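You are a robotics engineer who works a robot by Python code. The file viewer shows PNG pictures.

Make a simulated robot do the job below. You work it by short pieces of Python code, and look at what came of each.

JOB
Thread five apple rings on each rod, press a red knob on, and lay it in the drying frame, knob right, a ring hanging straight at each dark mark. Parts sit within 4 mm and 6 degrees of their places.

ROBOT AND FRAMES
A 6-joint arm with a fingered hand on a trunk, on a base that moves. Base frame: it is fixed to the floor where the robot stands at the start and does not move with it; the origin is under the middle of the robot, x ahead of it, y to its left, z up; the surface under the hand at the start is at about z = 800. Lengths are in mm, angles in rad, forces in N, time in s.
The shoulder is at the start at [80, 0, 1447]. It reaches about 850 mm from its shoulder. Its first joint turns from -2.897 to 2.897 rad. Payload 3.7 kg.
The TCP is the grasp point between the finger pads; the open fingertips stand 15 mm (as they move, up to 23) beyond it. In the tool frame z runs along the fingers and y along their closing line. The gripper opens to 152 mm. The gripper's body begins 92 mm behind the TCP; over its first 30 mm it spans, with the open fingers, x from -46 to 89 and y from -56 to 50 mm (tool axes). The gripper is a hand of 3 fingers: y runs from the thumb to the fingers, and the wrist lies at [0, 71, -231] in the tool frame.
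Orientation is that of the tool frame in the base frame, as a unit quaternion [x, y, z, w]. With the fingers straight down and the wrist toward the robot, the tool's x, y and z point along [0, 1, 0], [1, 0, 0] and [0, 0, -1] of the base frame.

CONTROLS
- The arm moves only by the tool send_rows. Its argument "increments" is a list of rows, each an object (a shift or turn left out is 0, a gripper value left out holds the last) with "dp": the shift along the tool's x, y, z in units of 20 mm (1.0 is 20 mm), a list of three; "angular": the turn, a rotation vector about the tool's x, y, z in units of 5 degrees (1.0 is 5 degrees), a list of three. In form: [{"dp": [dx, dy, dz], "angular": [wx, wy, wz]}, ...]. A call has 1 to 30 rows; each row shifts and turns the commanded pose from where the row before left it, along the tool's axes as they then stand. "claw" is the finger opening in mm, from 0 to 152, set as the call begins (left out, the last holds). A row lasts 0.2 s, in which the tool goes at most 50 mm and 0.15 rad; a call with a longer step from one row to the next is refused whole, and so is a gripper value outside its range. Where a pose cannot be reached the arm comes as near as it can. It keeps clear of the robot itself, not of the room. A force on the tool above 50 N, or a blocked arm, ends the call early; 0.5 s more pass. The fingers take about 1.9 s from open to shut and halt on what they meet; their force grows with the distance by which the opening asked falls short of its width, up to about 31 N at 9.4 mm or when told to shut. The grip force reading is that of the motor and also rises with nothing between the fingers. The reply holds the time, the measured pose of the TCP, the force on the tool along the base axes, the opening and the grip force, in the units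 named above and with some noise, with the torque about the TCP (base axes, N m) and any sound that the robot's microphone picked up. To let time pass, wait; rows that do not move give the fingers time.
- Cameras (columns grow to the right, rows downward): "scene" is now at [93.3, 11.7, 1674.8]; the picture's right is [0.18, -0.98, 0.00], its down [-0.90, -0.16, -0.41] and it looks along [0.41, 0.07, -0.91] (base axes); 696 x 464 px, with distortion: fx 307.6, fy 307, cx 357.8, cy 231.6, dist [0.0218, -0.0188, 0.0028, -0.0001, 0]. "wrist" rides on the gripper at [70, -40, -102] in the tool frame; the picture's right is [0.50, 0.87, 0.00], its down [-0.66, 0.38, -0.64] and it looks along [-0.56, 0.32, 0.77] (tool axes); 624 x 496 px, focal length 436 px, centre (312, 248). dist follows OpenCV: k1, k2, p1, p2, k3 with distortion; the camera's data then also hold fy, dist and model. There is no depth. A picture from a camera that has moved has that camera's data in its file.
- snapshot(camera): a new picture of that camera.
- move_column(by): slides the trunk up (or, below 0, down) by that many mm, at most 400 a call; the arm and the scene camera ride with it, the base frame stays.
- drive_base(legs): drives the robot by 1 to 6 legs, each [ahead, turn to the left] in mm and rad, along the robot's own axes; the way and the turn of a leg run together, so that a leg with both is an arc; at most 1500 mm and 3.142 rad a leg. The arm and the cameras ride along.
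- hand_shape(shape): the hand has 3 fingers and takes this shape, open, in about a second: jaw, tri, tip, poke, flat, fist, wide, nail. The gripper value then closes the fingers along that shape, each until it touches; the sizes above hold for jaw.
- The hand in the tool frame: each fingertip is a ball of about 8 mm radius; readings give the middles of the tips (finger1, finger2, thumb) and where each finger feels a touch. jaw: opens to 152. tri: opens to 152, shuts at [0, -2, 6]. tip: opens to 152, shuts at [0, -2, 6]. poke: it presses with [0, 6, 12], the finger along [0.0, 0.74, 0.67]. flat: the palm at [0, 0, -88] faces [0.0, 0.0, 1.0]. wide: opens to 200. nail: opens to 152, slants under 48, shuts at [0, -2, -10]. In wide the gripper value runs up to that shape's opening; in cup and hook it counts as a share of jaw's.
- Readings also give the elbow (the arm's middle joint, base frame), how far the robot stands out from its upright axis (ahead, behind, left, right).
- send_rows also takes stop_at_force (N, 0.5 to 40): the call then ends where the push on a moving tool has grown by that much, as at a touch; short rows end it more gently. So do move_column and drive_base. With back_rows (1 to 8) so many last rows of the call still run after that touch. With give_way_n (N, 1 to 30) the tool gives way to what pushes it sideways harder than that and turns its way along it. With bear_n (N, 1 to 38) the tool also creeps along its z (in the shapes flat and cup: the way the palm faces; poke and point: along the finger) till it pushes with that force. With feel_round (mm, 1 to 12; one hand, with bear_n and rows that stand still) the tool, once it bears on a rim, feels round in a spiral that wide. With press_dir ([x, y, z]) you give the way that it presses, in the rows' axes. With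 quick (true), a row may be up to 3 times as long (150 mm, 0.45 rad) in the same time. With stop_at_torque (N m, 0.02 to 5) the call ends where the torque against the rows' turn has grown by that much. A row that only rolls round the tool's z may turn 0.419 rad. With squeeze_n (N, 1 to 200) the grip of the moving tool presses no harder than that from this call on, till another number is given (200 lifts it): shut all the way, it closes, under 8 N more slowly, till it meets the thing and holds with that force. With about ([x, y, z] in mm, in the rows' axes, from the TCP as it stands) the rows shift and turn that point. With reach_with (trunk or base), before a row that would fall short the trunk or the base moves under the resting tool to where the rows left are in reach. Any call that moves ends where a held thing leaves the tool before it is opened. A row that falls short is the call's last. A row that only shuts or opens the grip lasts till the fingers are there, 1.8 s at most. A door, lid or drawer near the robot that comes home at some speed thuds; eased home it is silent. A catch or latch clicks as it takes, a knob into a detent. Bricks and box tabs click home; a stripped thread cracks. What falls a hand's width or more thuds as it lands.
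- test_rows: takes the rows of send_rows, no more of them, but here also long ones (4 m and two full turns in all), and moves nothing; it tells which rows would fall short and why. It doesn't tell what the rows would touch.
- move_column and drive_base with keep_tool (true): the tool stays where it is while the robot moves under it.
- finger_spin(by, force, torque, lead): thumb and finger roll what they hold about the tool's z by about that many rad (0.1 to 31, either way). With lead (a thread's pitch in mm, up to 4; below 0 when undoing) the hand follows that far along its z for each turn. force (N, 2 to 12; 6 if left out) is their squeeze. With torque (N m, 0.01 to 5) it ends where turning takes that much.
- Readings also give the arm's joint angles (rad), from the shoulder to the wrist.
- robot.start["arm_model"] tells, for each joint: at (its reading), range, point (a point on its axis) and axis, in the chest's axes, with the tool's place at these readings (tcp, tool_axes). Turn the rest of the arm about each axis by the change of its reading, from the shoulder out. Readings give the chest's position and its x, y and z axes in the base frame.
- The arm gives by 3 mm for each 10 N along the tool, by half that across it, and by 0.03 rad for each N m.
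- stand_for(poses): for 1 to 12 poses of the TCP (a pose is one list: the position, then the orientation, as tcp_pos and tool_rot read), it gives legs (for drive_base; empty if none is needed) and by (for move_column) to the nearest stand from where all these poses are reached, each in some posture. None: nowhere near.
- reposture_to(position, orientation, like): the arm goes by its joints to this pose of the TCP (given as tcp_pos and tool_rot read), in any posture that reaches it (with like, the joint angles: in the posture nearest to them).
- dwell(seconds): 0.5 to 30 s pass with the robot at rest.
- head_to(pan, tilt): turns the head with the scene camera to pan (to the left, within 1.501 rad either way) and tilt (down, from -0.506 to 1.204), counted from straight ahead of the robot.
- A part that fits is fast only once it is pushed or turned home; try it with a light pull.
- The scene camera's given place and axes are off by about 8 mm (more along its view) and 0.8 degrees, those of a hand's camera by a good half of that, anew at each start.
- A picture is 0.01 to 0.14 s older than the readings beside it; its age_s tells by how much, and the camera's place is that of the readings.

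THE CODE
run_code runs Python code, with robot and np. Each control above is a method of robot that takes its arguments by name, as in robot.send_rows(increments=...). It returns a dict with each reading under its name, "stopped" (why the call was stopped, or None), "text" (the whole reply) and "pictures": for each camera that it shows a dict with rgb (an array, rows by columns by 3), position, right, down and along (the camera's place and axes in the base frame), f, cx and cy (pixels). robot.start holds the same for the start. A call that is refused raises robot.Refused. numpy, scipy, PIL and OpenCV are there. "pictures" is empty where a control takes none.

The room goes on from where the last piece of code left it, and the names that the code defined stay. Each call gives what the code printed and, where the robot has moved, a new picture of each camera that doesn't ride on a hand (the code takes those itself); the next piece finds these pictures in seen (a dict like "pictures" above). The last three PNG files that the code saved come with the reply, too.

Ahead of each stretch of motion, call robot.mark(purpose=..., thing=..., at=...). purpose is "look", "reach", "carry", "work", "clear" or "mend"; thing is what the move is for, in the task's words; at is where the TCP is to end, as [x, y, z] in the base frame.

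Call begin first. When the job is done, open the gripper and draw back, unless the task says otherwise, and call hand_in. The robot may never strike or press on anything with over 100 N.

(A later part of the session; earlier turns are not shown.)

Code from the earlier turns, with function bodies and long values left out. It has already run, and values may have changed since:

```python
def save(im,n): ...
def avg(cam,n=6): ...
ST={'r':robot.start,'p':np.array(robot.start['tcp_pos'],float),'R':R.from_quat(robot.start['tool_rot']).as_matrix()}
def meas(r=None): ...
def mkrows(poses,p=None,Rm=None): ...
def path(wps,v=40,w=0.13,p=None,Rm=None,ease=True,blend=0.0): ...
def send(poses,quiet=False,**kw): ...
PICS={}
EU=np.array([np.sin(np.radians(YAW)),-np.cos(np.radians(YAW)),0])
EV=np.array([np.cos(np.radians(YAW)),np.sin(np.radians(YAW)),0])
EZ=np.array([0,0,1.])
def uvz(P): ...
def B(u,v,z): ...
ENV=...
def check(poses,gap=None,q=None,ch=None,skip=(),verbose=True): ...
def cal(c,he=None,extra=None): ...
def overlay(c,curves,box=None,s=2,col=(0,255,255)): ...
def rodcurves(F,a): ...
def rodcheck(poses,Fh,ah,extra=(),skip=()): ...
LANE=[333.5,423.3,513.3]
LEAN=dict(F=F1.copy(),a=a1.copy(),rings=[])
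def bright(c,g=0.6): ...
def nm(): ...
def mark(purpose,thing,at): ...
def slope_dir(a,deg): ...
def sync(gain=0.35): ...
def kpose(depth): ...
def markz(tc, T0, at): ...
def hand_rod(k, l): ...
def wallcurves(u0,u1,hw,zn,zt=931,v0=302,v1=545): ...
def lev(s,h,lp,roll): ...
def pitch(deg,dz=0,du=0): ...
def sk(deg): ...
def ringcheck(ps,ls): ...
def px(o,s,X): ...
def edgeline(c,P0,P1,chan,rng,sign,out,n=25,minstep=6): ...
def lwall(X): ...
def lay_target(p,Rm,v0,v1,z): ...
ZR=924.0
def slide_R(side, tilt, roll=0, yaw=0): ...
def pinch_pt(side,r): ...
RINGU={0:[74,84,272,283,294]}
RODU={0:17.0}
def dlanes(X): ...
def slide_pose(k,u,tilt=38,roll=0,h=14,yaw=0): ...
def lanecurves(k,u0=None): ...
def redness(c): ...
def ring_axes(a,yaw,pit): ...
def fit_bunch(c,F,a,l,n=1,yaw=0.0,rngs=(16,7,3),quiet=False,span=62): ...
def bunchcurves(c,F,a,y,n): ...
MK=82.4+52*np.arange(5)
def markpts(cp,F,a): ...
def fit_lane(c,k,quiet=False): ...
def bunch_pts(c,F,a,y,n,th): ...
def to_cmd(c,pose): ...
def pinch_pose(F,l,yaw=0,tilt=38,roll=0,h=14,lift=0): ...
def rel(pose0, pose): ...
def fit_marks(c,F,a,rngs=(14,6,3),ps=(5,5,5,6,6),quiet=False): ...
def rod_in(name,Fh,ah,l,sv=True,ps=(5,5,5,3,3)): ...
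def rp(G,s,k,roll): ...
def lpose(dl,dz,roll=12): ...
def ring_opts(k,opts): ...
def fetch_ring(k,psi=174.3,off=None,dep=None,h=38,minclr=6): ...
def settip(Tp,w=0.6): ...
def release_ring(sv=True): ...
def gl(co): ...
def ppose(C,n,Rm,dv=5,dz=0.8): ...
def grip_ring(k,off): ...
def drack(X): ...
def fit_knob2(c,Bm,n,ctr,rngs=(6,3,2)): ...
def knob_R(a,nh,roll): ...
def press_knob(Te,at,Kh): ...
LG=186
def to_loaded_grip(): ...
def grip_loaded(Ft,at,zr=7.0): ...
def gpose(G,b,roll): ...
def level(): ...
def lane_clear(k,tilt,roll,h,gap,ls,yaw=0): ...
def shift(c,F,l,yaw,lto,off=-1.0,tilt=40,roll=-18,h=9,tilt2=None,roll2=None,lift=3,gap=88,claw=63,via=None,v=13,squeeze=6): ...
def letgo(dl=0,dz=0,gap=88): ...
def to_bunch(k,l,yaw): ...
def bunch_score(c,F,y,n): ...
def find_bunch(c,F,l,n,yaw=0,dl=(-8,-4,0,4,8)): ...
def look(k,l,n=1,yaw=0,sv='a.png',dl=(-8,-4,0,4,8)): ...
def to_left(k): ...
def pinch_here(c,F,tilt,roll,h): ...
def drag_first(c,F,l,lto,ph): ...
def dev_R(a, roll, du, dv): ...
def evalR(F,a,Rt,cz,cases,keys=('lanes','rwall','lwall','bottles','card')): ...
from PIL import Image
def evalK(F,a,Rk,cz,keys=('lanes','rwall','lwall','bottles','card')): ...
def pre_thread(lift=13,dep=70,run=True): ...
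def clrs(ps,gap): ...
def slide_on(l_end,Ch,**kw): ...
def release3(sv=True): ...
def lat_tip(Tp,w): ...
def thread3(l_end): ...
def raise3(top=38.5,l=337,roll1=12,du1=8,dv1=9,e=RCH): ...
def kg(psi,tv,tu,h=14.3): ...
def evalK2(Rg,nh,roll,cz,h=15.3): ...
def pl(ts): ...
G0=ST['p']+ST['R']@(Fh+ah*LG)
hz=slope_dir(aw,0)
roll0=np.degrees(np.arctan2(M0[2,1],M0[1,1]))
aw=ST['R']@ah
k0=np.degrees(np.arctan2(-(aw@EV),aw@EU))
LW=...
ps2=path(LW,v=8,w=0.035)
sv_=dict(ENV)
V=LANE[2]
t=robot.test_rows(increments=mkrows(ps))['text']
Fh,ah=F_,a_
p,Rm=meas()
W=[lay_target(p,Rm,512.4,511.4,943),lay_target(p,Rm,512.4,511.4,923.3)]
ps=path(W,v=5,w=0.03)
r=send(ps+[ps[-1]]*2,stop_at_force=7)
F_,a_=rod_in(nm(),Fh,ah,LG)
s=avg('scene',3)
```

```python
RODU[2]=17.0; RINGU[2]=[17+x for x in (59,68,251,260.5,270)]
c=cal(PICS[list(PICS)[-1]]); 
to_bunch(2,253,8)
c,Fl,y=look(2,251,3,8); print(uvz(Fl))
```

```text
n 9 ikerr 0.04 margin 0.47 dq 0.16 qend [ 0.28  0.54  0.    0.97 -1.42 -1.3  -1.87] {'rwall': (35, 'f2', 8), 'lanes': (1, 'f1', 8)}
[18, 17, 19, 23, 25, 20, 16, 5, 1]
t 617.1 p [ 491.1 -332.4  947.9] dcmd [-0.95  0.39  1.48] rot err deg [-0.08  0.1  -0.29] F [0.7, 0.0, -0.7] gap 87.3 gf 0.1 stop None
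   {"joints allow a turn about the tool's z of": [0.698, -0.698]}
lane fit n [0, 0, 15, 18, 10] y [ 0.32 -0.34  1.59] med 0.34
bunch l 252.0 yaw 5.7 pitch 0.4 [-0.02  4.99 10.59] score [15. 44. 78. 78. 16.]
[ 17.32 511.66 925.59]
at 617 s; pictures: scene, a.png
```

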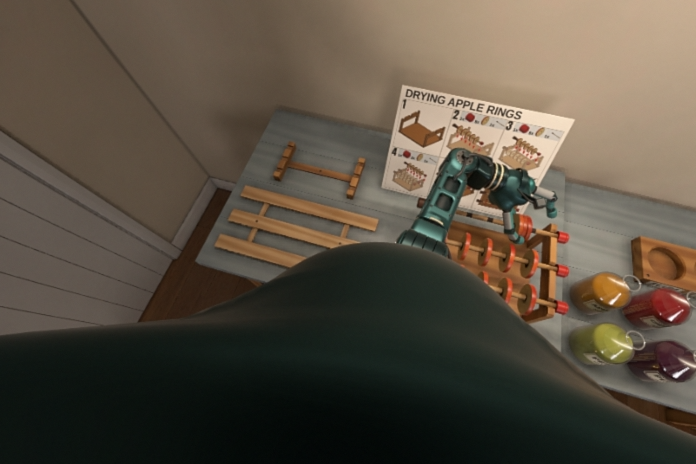

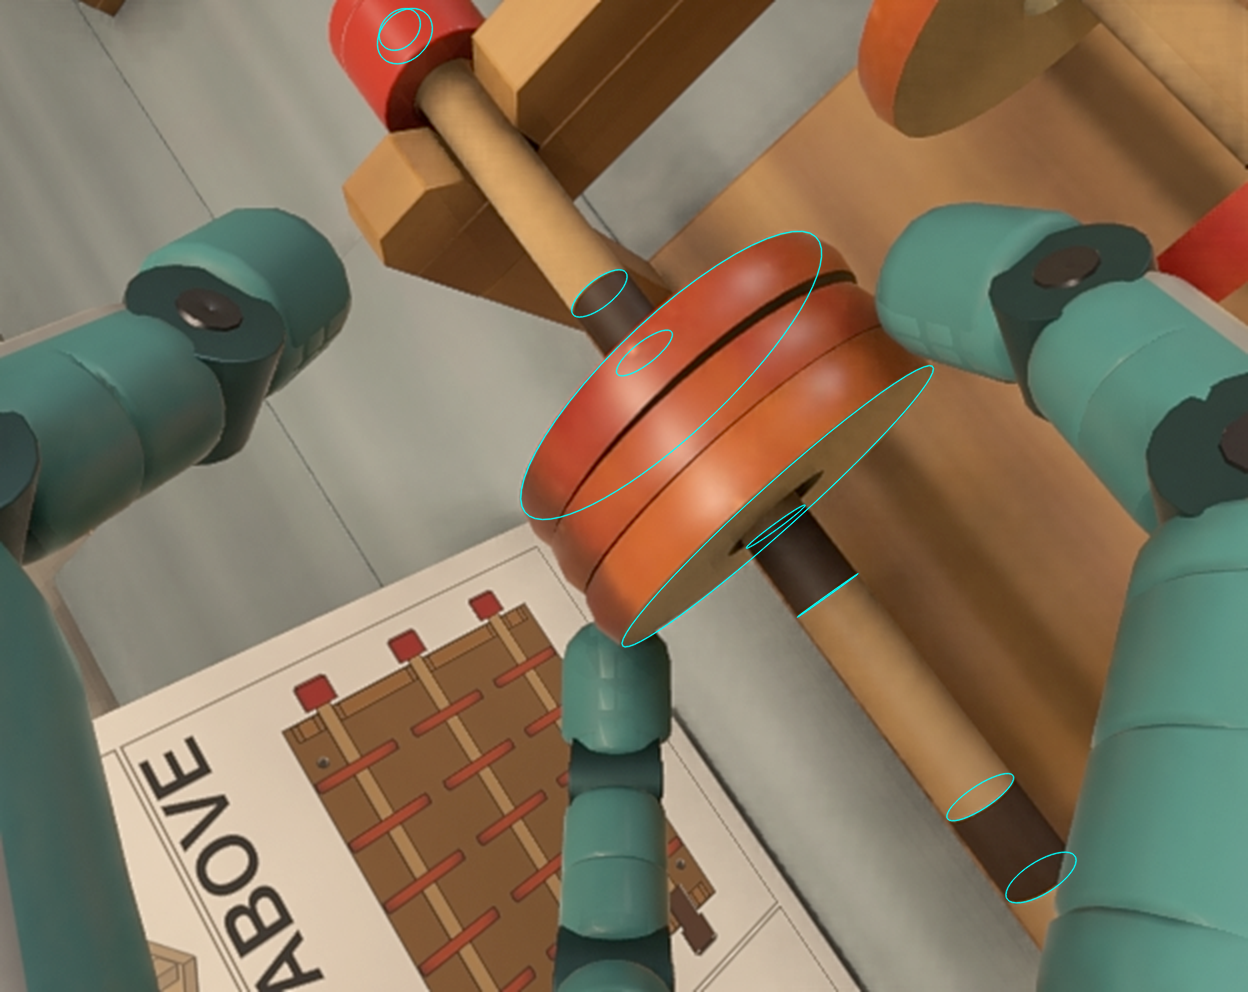

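```python
yb=y.copy()
r=shift(c,Fl,y[0],np.degrees(y[1]),MK[2]-0.8)
c,Fl,y=look(2,MK[2],1,0); print('error',y[0]-MK[2],uvz(Fl))
```

```text
n 1 ikerr 0.0 margin 0.67 dq 0 qend [ 0.28  0.57  0.    0.92 -1.42 -1.33 -1.85] {'rwall': (36, 'f2', 0), 'lanes': (0, 'f1', 0)}
t 623.3 p [ 489.5 -331.4  948.3] dcmd [-0.89  0.57  0.97] rot err deg [-0.17 -0.29  0.21] F [0.8, -0.5, 2.2] gap 70.0 gf 5.5 stop None
   {'mean force': [0.41, -0.11, 1.38], 'touch': [[34.2, 23.4, 7.7], [-32.6, 23.7, 6.8], None], "joints allow a turn about the tool's z of": [0.524, -0.873]}
t 625.4 p [ 495.8 -266.3  947.6] dcmd [ 0.2   0.36 -1.23] rot err deg [ 0.06 -0.12  0.11] F [0.1, -0.4, 1.8] gap 70.1 gf 5.7 stop None
   {'touch': [[34.0, 23.8, 7.2], [-32.9, 23.5, 7.5], None], "joints allow a turn about the tool's z of": [0.349, -0.873]}
lane fit n [0, 18, 6, 18, 0] y [ 0.02 -0.98  0.74] med 0.28
bunch l 187.3 yaw -1.3 pitch 0.8 [-1.76  4.72 10.  ] score [ 5. 58. 58. 58.  3.]
error 0.8691639643533904 [ 17.02 511.02 924.74]
at 626 s; pictures: scene, a.png
```

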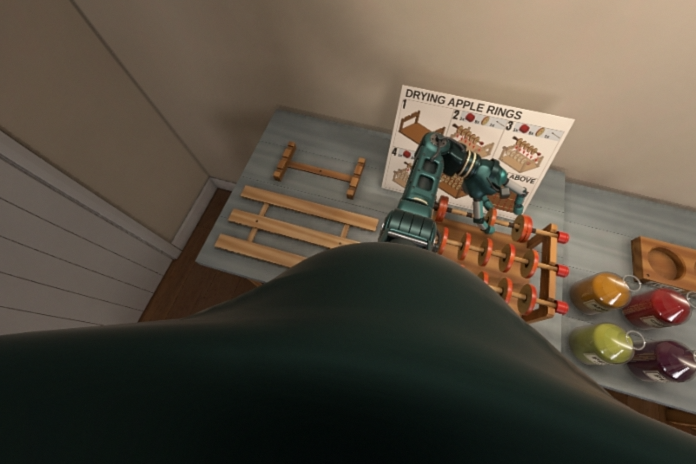

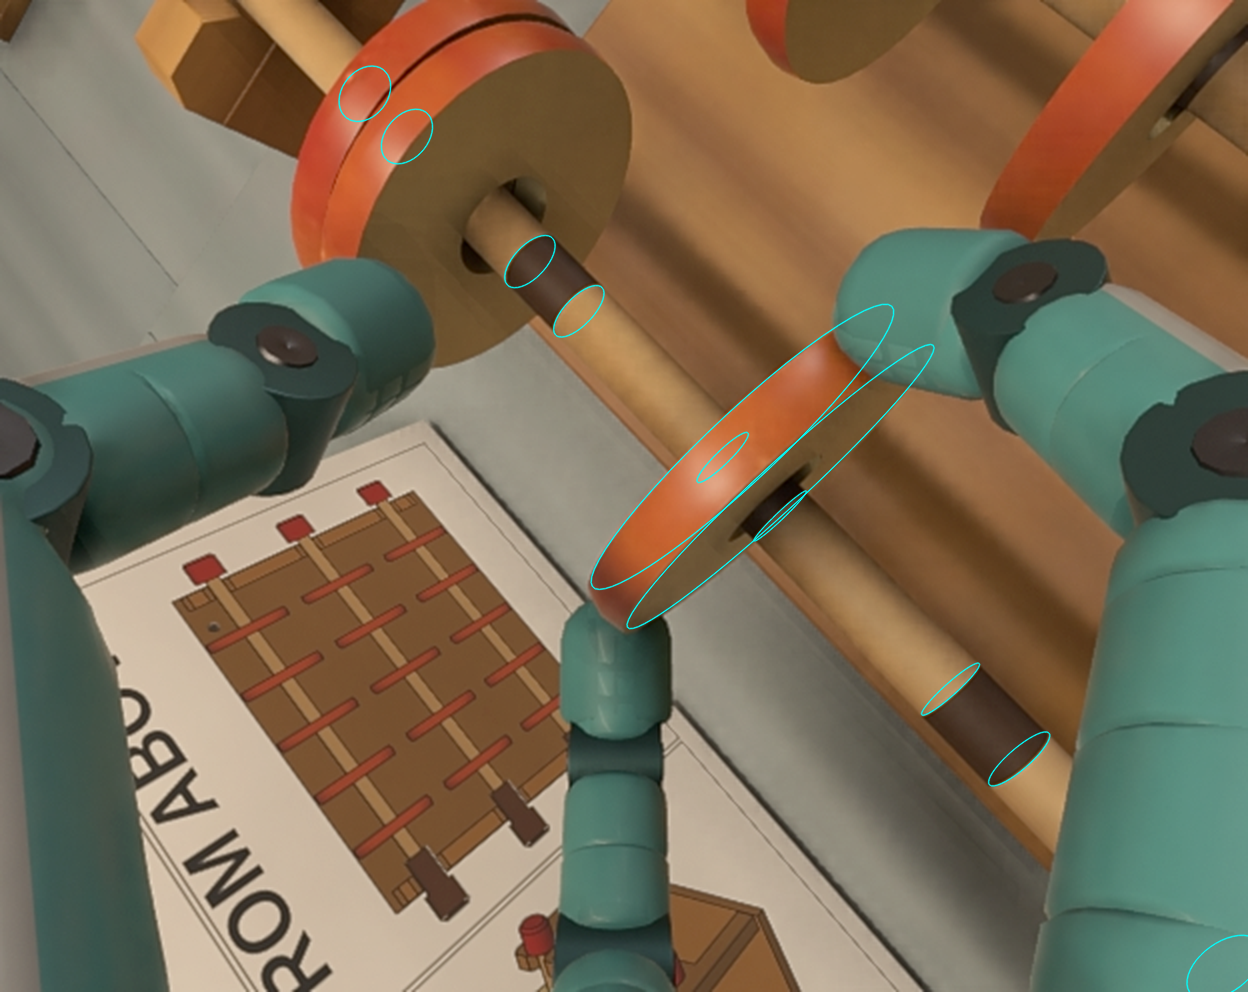

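```python
letgo()
c,Fl,y3=look(2,MK[2],1,0,sv=None); print('ring 3 error',y3[0]-MK[2],uvz(Fl))
y=find_bunch(c,Fl,yb[0]+10.2,2,5.7,(-3,0,3))
save(overlay(bright(c,0.8),rodcurves(Fl,EU)+bunchcurves(c,Fl,EU,y,2)+bunchcurves(c,Fl,EU,y3,1)),'a.png')
RINGU[2]=[17+x for x in (59,68,y3[0],y[0],y[0]+10.5)]
```

```text
lane fit n [0, 18, 6, 18, 0] y [ 0.31 -1.34  0.57] med 0.24
bunch l 186.7 yaw -1.0 pitch 0.0 [-0.04  4.8  10.  ] score [16. 74. 74. 74.  2.]
ring 3 error 0.3326548734588357 [ 17.31 510.66 924.57]
bunch l 261.4 yaw 3.1 pitch -0.3 [-0.4   4.93 10.91] score [59. 59. 22.]
at 628 s; pictures: scene, a.png
```

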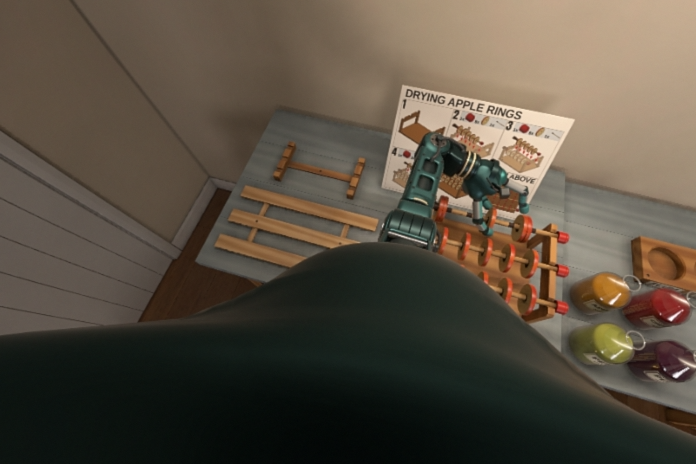

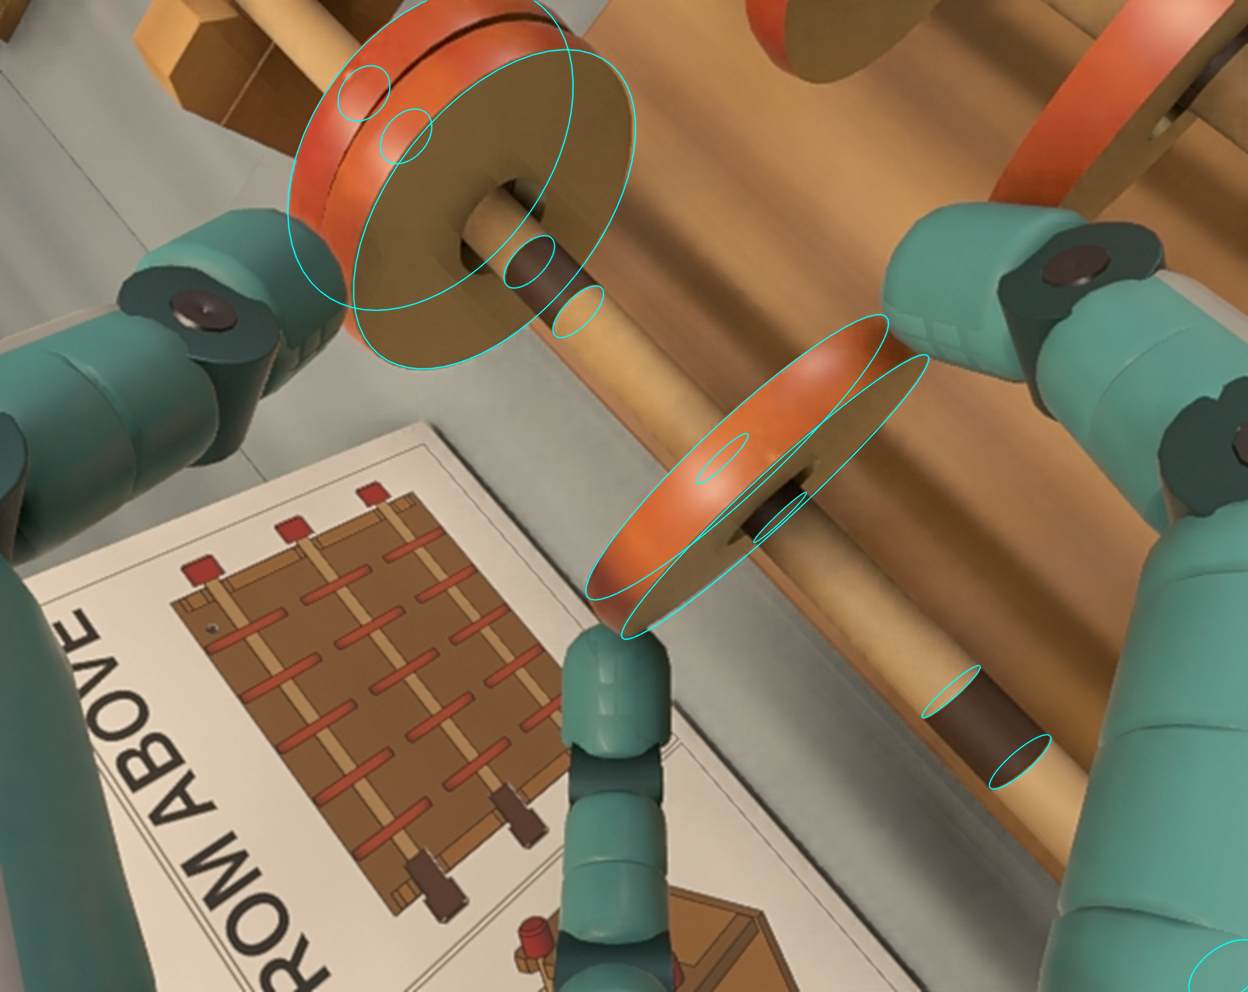

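```python
r=shift(c,Fl,261.7,4.3,MK[3]-0.5)
c,Fl,y=look(2,MK[3],1,0); print('error',y[0]-MK[3],uvz(Fl))
```

```text
n 5 ikerr 0.0 margin 0.48 dq 0.05 qend [ 0.29  0.59  0.    0.87 -1.43 -1.34 -1.83] {'rwall': (33, 'f2', 4), 'lanes': (-1, 'f1', 4)}
t 634.7 p [ 488.2 -342.1  947.1] dcmd [ 0.58 -1.24 -1.28] rot err deg [-0.02 -0.07 -0.08] F [-0.5, 0.5, 0.4] gap 70.1 gf 6.3 stop None
   {'mean force': [0.13, 0.09, -0.04], 'touch': [[34.2, 23.9, 7.0], [-33.8, 24.4, 7.0], None], "joints allow a turn about the tool's z of": [0.349, -0.873]}
t 636.4 p [ 488.1 -318.4  948.4] dcmd [-0.83 -0.62 -1.48] rot err deg [-0.01 -0.09  0.03] F [0.1, 0.0, -0.5] gap 70.0 gf 5.6 stop None
   {'touch': [[33.7, 23.9, 6.6], [-34.3, 23.8, 7.4], None], "joints allow a turn about the tool's z of": [0.349, -0.873]}
lane fit n [0, 0, 6, 6, 7] y [ 0.3  -1.34  1.08] med 0.14
bunch l 240.0 yaw -1.3 pitch 0.7 [-3.47  4.73 10.  ] score [18. 23. 61. 61.  5.]
error 1.5691452064325802 [ 17.3  510.66 925.08]
at 637 s; pictures: scene, a.png
```

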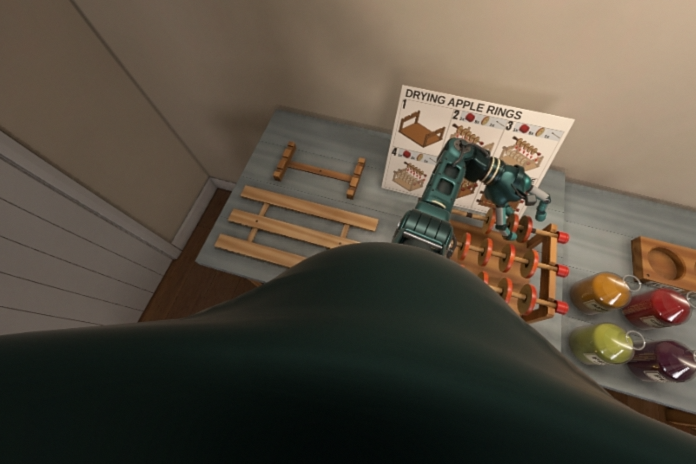

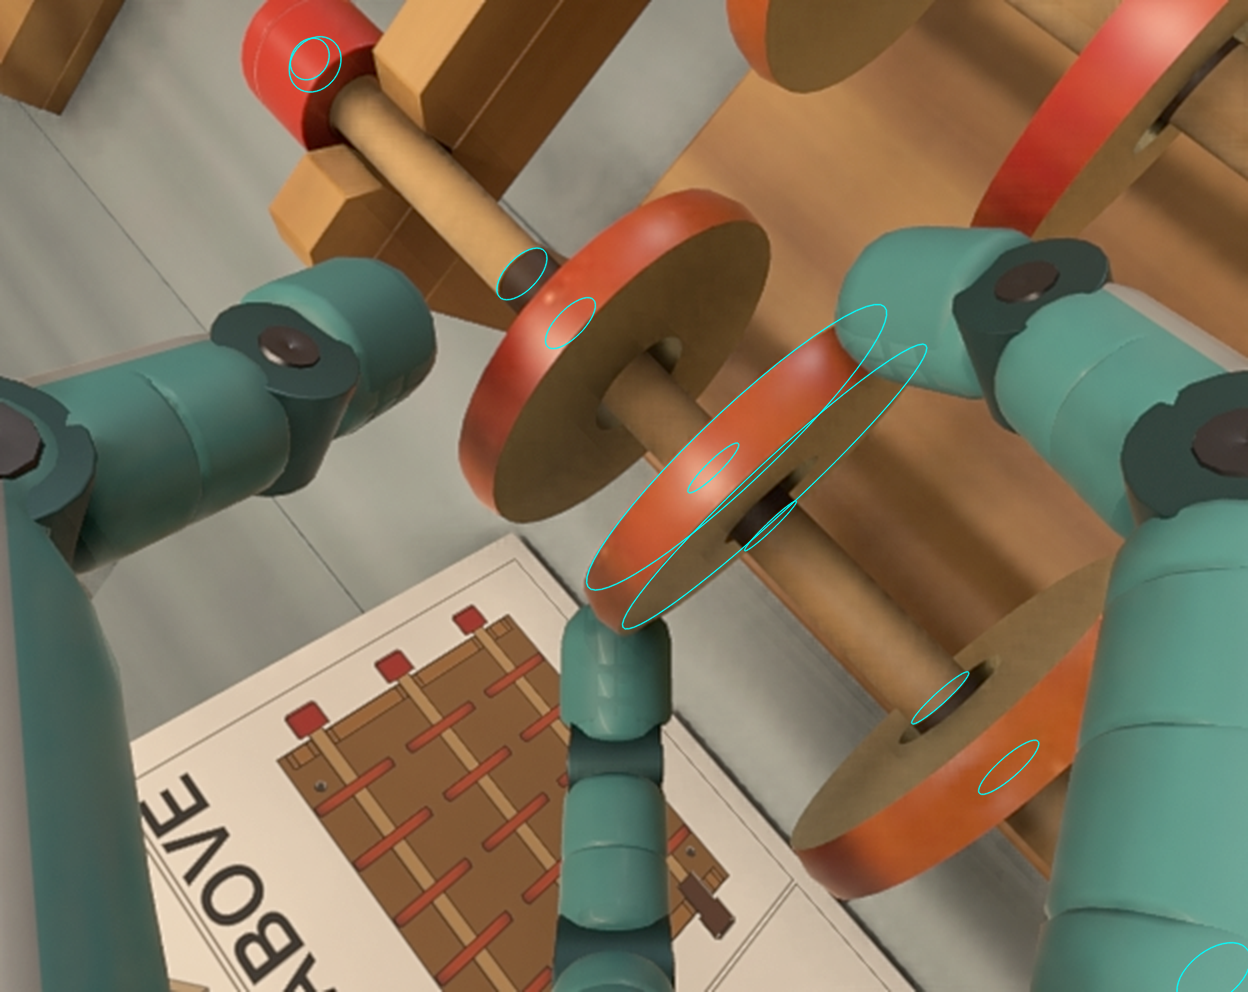

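```python
letgo()
c,Fl,y4=look(2,MK[3],1,0,sv=None); print('ring 4 error',y4[0]-MK[3],uvz(Fl))
y=find_bunch(c,Fl,273,1,5,(-3,0,3))
save(overlay(bright(c,0.8),rodcurves(Fl,EU)+bunchcurves(c,Fl,EU,y,1)+bunchcurves(c,Fl,EU,y4,1)),'b.png')
RINGU[2]=[17+x for x in (59,68,y3[0],y4[0],y[0])]
assert 269<y[0]<277 and abs(y4[0]-MK[3])<2.5
r=shift(c,Fl,y[0],np.degrees(y[1]),MK[4]-0.3,off=-0.5)
c,Fl,y=look(2,MK[4],1,0); print('error',y[0]-MK[4],uvz(Fl))
```

```text
lane fit n [0, 0, 6, 5, 7] y [ 0.23 -1.49  0.99] med 0.18
bunch l 239.2 yaw 0.4 pitch 0.2 [-0.42  4.89 10.  ] score [13. 77. 77. 77.  2.]
ring 4 error 0.7818144489617396 [ 17.23 510.51 924.99]
bunch l 271.4 yaw 2.5 pitch -0.5 [ 0.11  4.82 10.  ] score [76. 76. 76.]
n 2 ikerr 0.0 margin 0.6 dq 0.05 qend [ 0.32  0.63  0.    0.8  -1.43 -1.35 -1.8 ] {'rwall': (32, 'f2', 1), 'lanes': (-1, 'f1', 1)}
t 645.3 p [ 487.2 -349.6  947.6] dcmd [ 0.24  1.52 -0.67] rot err deg [ 0.08 -0.27 -0.03] F [1.0, 0.0, 1.5] gap 69.5 gf 6.1 stop None
   {'mean force': [0.36, -0.04, 0.64], 'touch': [[33.9, 23.3, 6.6], [-32.8, 23.7, 6.8], None], "joints allow a turn about the tool's z of": [0.349, -0.873]}
t 646.6 p [ 484.4 -370.3  948. ] dcmd [-0.09 -0.27 -1.77] rot err deg [ 0.02 -0.14  0.08] F [-0.8, 0.1, -0.7] gap 69.2 gf 5.8 stop None
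   {'touch': [[33.3, 23.9, 7.2], [-32.8, 23.5, 6.7], None], "joints allow a turn about the tool's z of": [0.175, -0.873]}
lane fit n [0, 0, 0, 5, 6] y [ 0.49 -1.31  0.13] med 0.13
bunch l 292.1 yaw -0.6 pitch 0.6 [-2.37  4.91 10.  ] score [15. 17. 61. 61. 47.]
error 1.6699131640676796 [ 17.49 510.69 924.13]
at 647 s; pictures: scene, b.png, a.png
```

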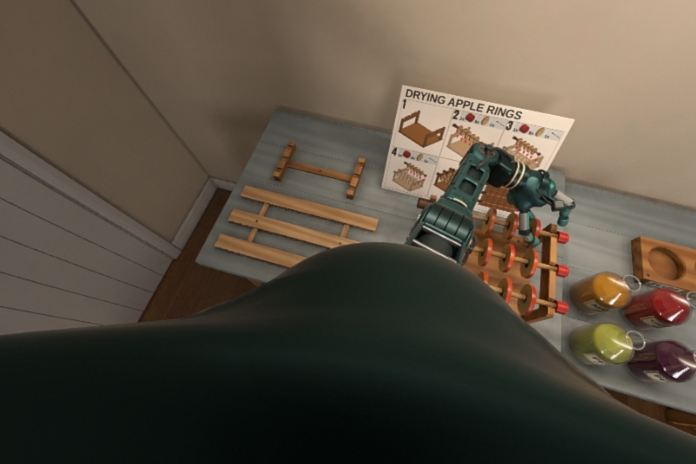

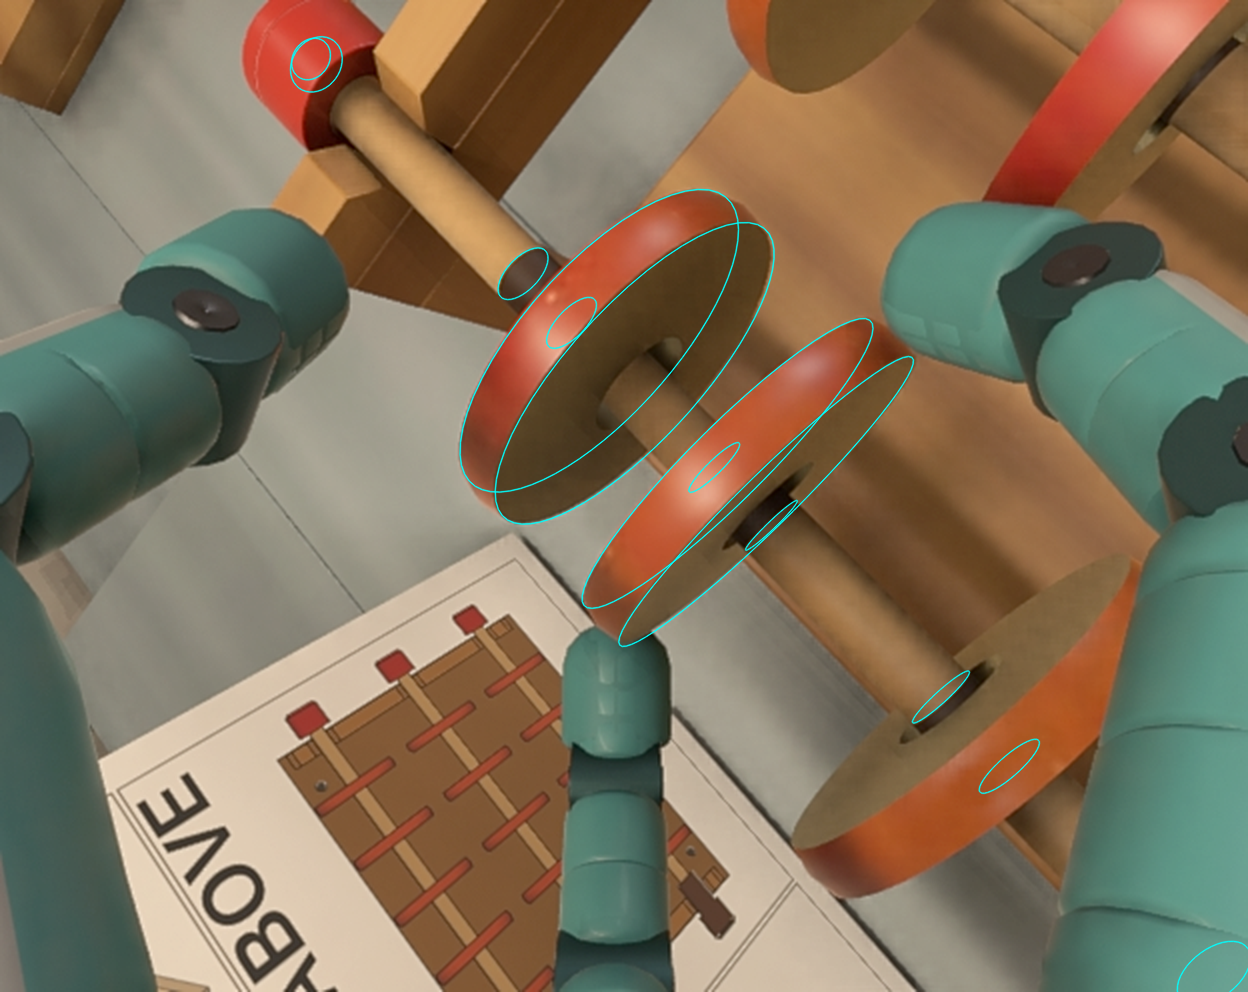

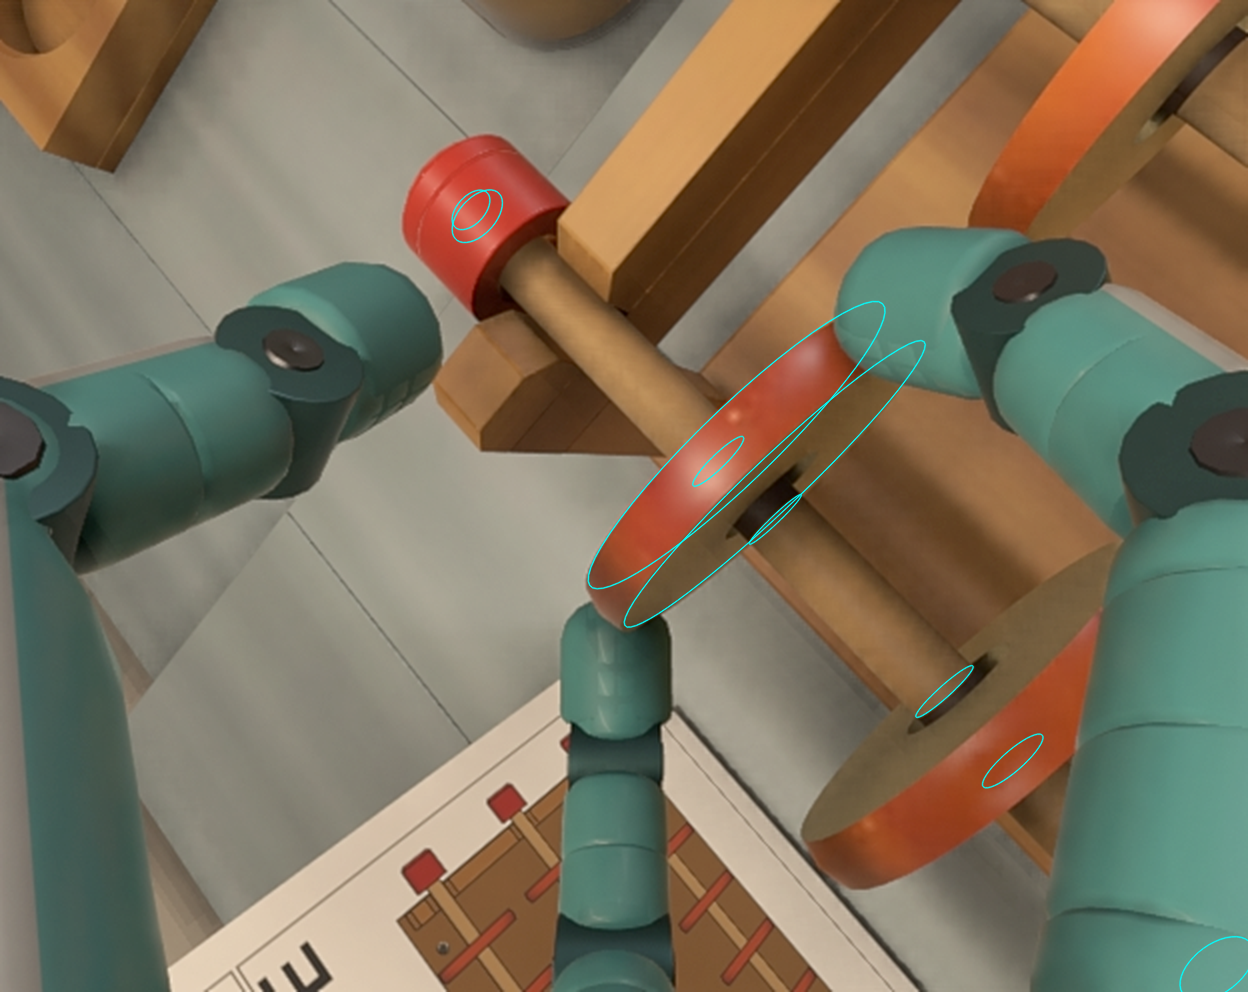

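```python
letgo(gap=85)
c,Fl,y5=look(2,MK[4],1,0,sv='b.png'); print('ring 5 error',y5[0]-MK[4],uvz(Fl))
RINGU[2]=[17+x for x in (59,68,y3[0],y4[0],y5[0])]
assert abs(y5[0]-MK[4])<2.5
sync()
F0=B(RODU[2],LANE[2]-0.6,ZR+0.5)
g=pinch_pose(F0,60.3,0,24,0,17,lift=2.0); mark('reach','apple ring',g[0])
m0=pinch_pose(F0,283,0,40,-18,9,lift=16); m1=pinch_pose(F0,240,0,38,-16,10,lift=36); m2=pinch_pose(F0,88,0,26,-3,16,lift=30); m3=pinch_pose(F0,63,0,24,0,17,lift=13)
ps=path([m0,m1,m2,m3],v=34,w=0.1,blend=0.5); ps+=path([g],v=6,p=ps[-1][0],Rm=ps[-1][1],ease=False); clrs(ps,84); check(ps,gap=84)
t=robot.test_rows(increments=mkrows(ps))['text']; assert 'every row' in t,t
r=send(ps+[ps[-1]])
c,Fl,y=look(2,59.3,2,dl=(-3,0,3)); print(uvz(Fl)); ph=pinch_here(c,Fl,24,0,17); print('pinch',ph)
```

```text
lane fit n [0, 0, 0, 6, 6] y [ 0.58 -1.    0.06] med 0.08
bunch l 291.3 yaw -0.1 pitch 0.1 [-0.66  4.91 10.  ] score [17. 19. 74. 74. 41.]
ring 5 error 0.8974939332128997 [ 17.58 511.   924.06]
['2:lanes/f1', '9:lanes/f1', '13:lanes/f1', '13:lanes/f1', '21:lanes/f1', '24:lanes/f0', '25:lanes/f0', '13:lanes/f1', '8:lanes/f1', '5:lanes/f1', '2:lwall/f0']
n 11 ikerr 0.06 margin 0.2 dq 0.17 qend [-0.03  0.43  0.    1.4  -1.15 -1.8  -1.75] {'lwall': (2, 'f0', 10), 'rwall': (41, 'f1', 0), 'lanes': (2, 'f1', 0)}
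t 651.6 p [ 499.6 -144.6  952.6] dcmd [ 0.11  0.14 -0.57] rot err deg [-0.04  0.    0.19] F [-0.9, 0.3, -1.1] gap 85.5 gf 0.1 stop None
   {"joints allow a turn about the tool's z of": [0.349, -1.222]}
lane fit n [18, 18, 8, 0, 0] y [ 0.26 -0.45  0.54] med 0.24
bunch l 59.5 yaw -0.8 pitch 0.3 [0.51 4.79 9.63] score [74. 73. 74.]
[ 17.26 511.55 924.54]
pinch [59.99  1.18 19.07]
at 652 s; pictures: scene, b.png, a.png
```

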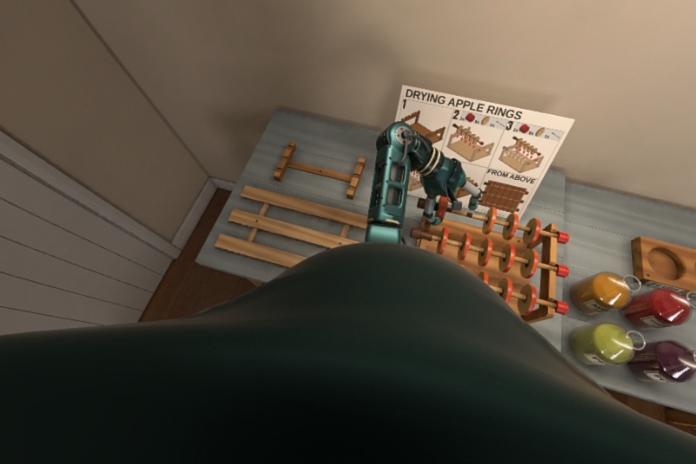

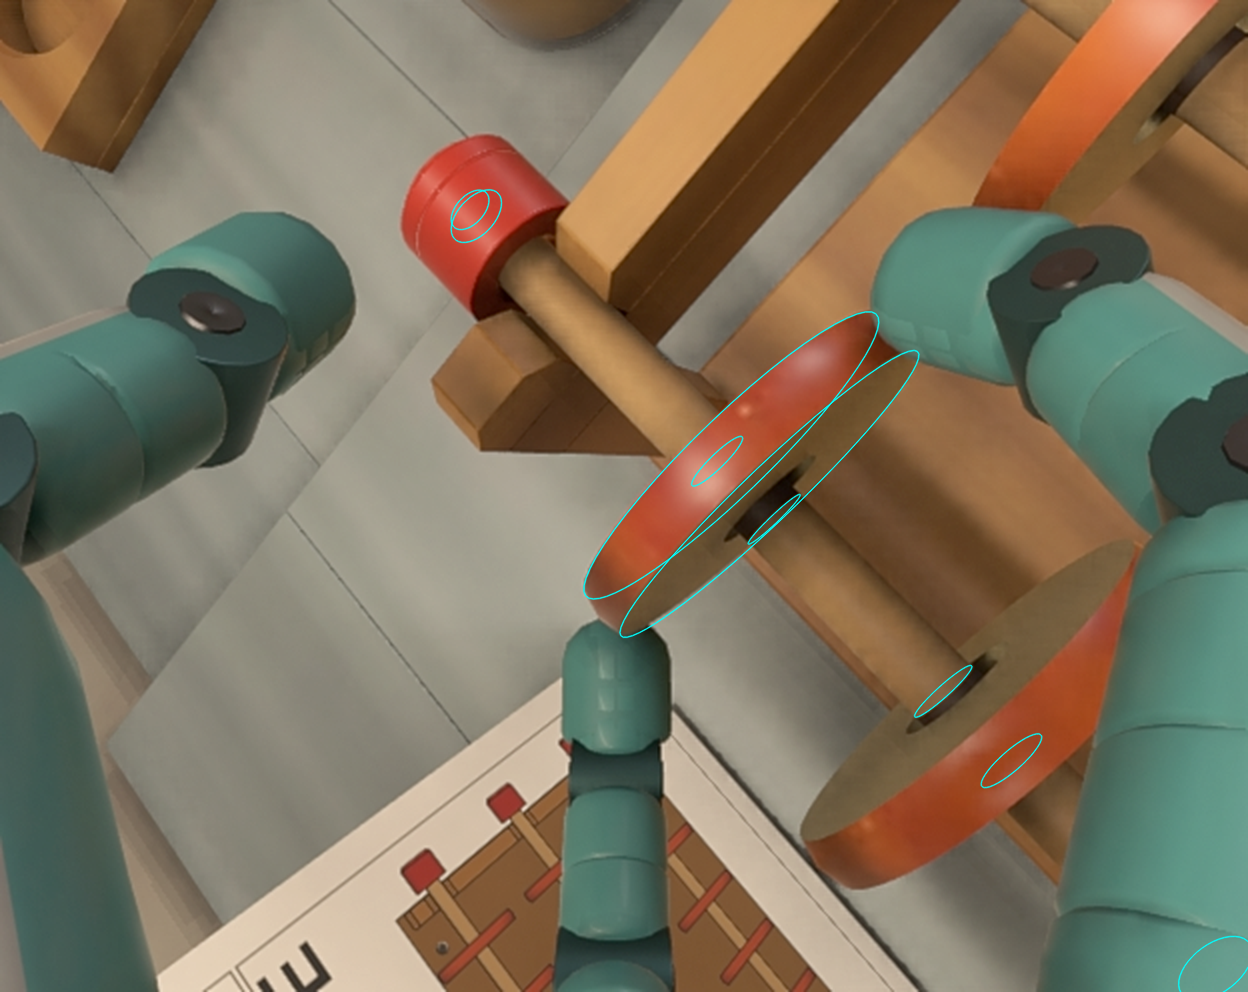

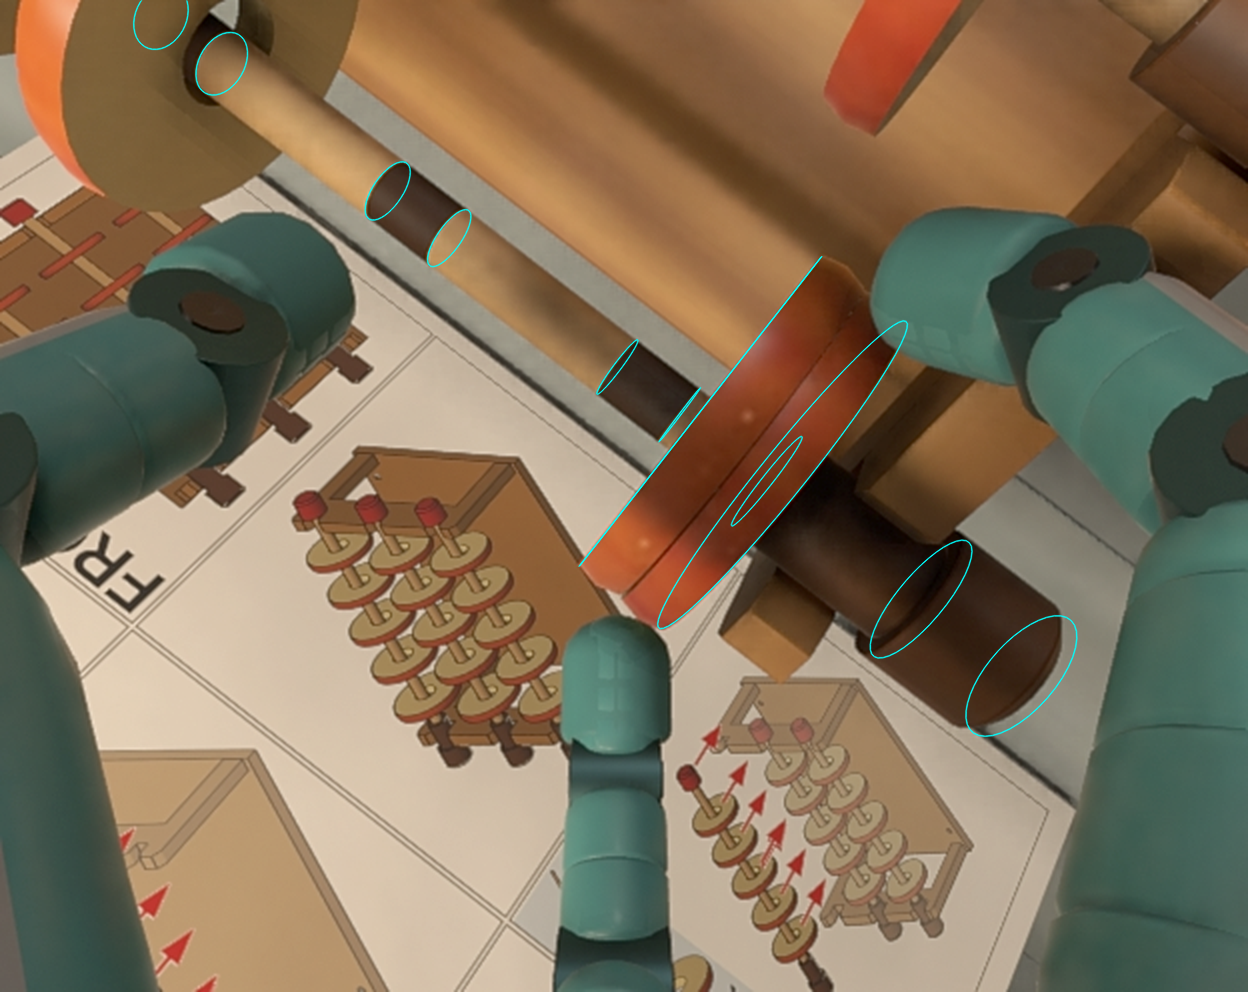

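```python
r=drag_first(c,Fl,y[0],MK[0]+0.2,ph)
c,Fl,y=look(2,MK[0],2,dl=(-4,-2,0,2,4)); print('error',y[0]-MK[0],uvz(Fl))
```

```text
t 657.6 p [ 498.8 -144.   953.4] dcmd [-0.69  0.74  0.23] rot err deg [ 0.07 -0.03  0.08] F [-0.7, -0.6, 1.6] gap 63.9 gf 4.9 stop None
   {'mean force': [0.18, 0.15, 1.74], 'touch': [[33.2, 23.6, 13.6], [-32.4, 22.8, 9.3], None], "joints allow a turn about the tool's z of": [0.349, -1.222]}
t 659.0 p [ 500.  -166.6  952.7] dcmd [-0.59  1.51 -0.75] rot err deg [ 0.1   0.09 -0.21] F [0.9, 0.2, 2.3] gap 63.8 gf 4.9 stop None
   {'touch': [[33.7, 24.2, 14.3], [-31.4, 23.1, 11.5], None], "joints allow a turn about the tool's z of": [0.349, -1.047]}
lane fit n [0, 18, 6, 0, 0] y [-0.35 -1.22  0.24] med 0.18
bunch l 81.9 yaw -2.8 pitch 0.2 [ 1.81  4.79 10.97] score [66. 64. 63. 65.  7.]
error -0.4542252421491497 [ 16.65 510.78 924.24]
at 660 s; pictures: scene, a.png
```

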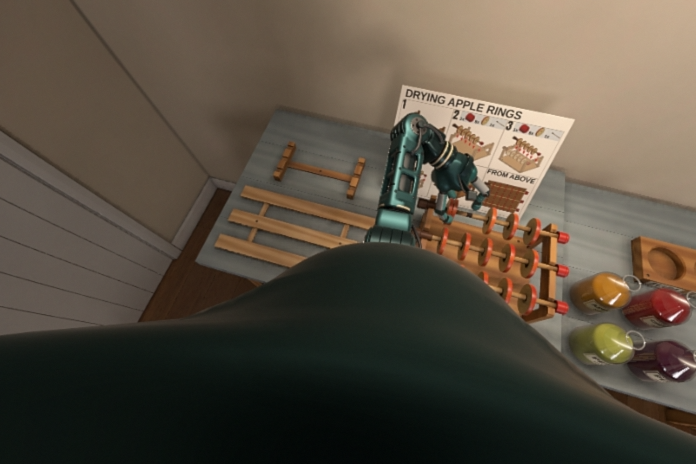

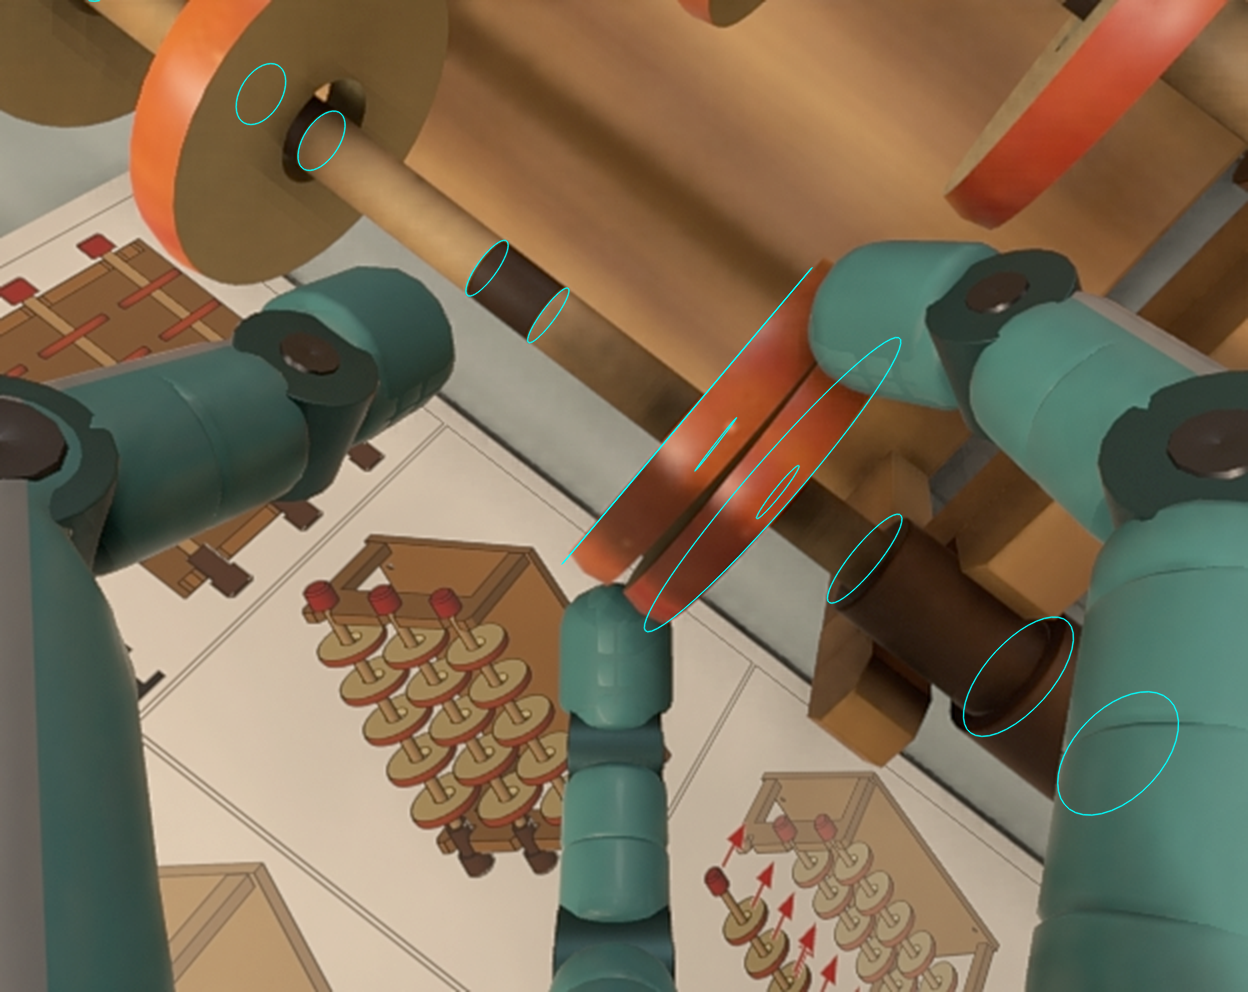

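```python
letgo(gap=86)
c,Fl,y=look(2,MK[0],2,dl=(-4,-2,0,2,4)); print('error',y[0]-MK[0],uvz(Fl))
ya=find_bunch(c,Fl,y[0],1,np.degrees(y[1]),(-1,0,1)); yb2=find_bunch(c,Fl,y[0]+y[5],1,np.degrees(y[1]),(-1,0,1))
save(overlay(bright(c,0.8),bunchcurves(c,Fl,EU,ya,1)+bunchcurves(c,Fl,EU,yb2,1)),'b.png')
```

```text
lane fit n [0, 18, 6, 0, 0] y [-0.17 -1.29  0.2 ] med 0.13
bunch l 82.2 yaw -2.2 pitch 0.8 [ 2.54  4.8  11.67] score [74. 74. 74. 74. 74.]
error -0.21072336262250246 [ 16.83 510.71 924.2 ]
bunch l 81.4 yaw -0.6 pitch -0.6 [-0.15  4.85 10.  ] score [55. 55. 55.]
bunch l 93.4 yaw -3.0 pitch 1.8 [-2.    4.99 10.  ] score [65. 65. 65.]
at 661 s; pictures: scene, a.png, b.png
```

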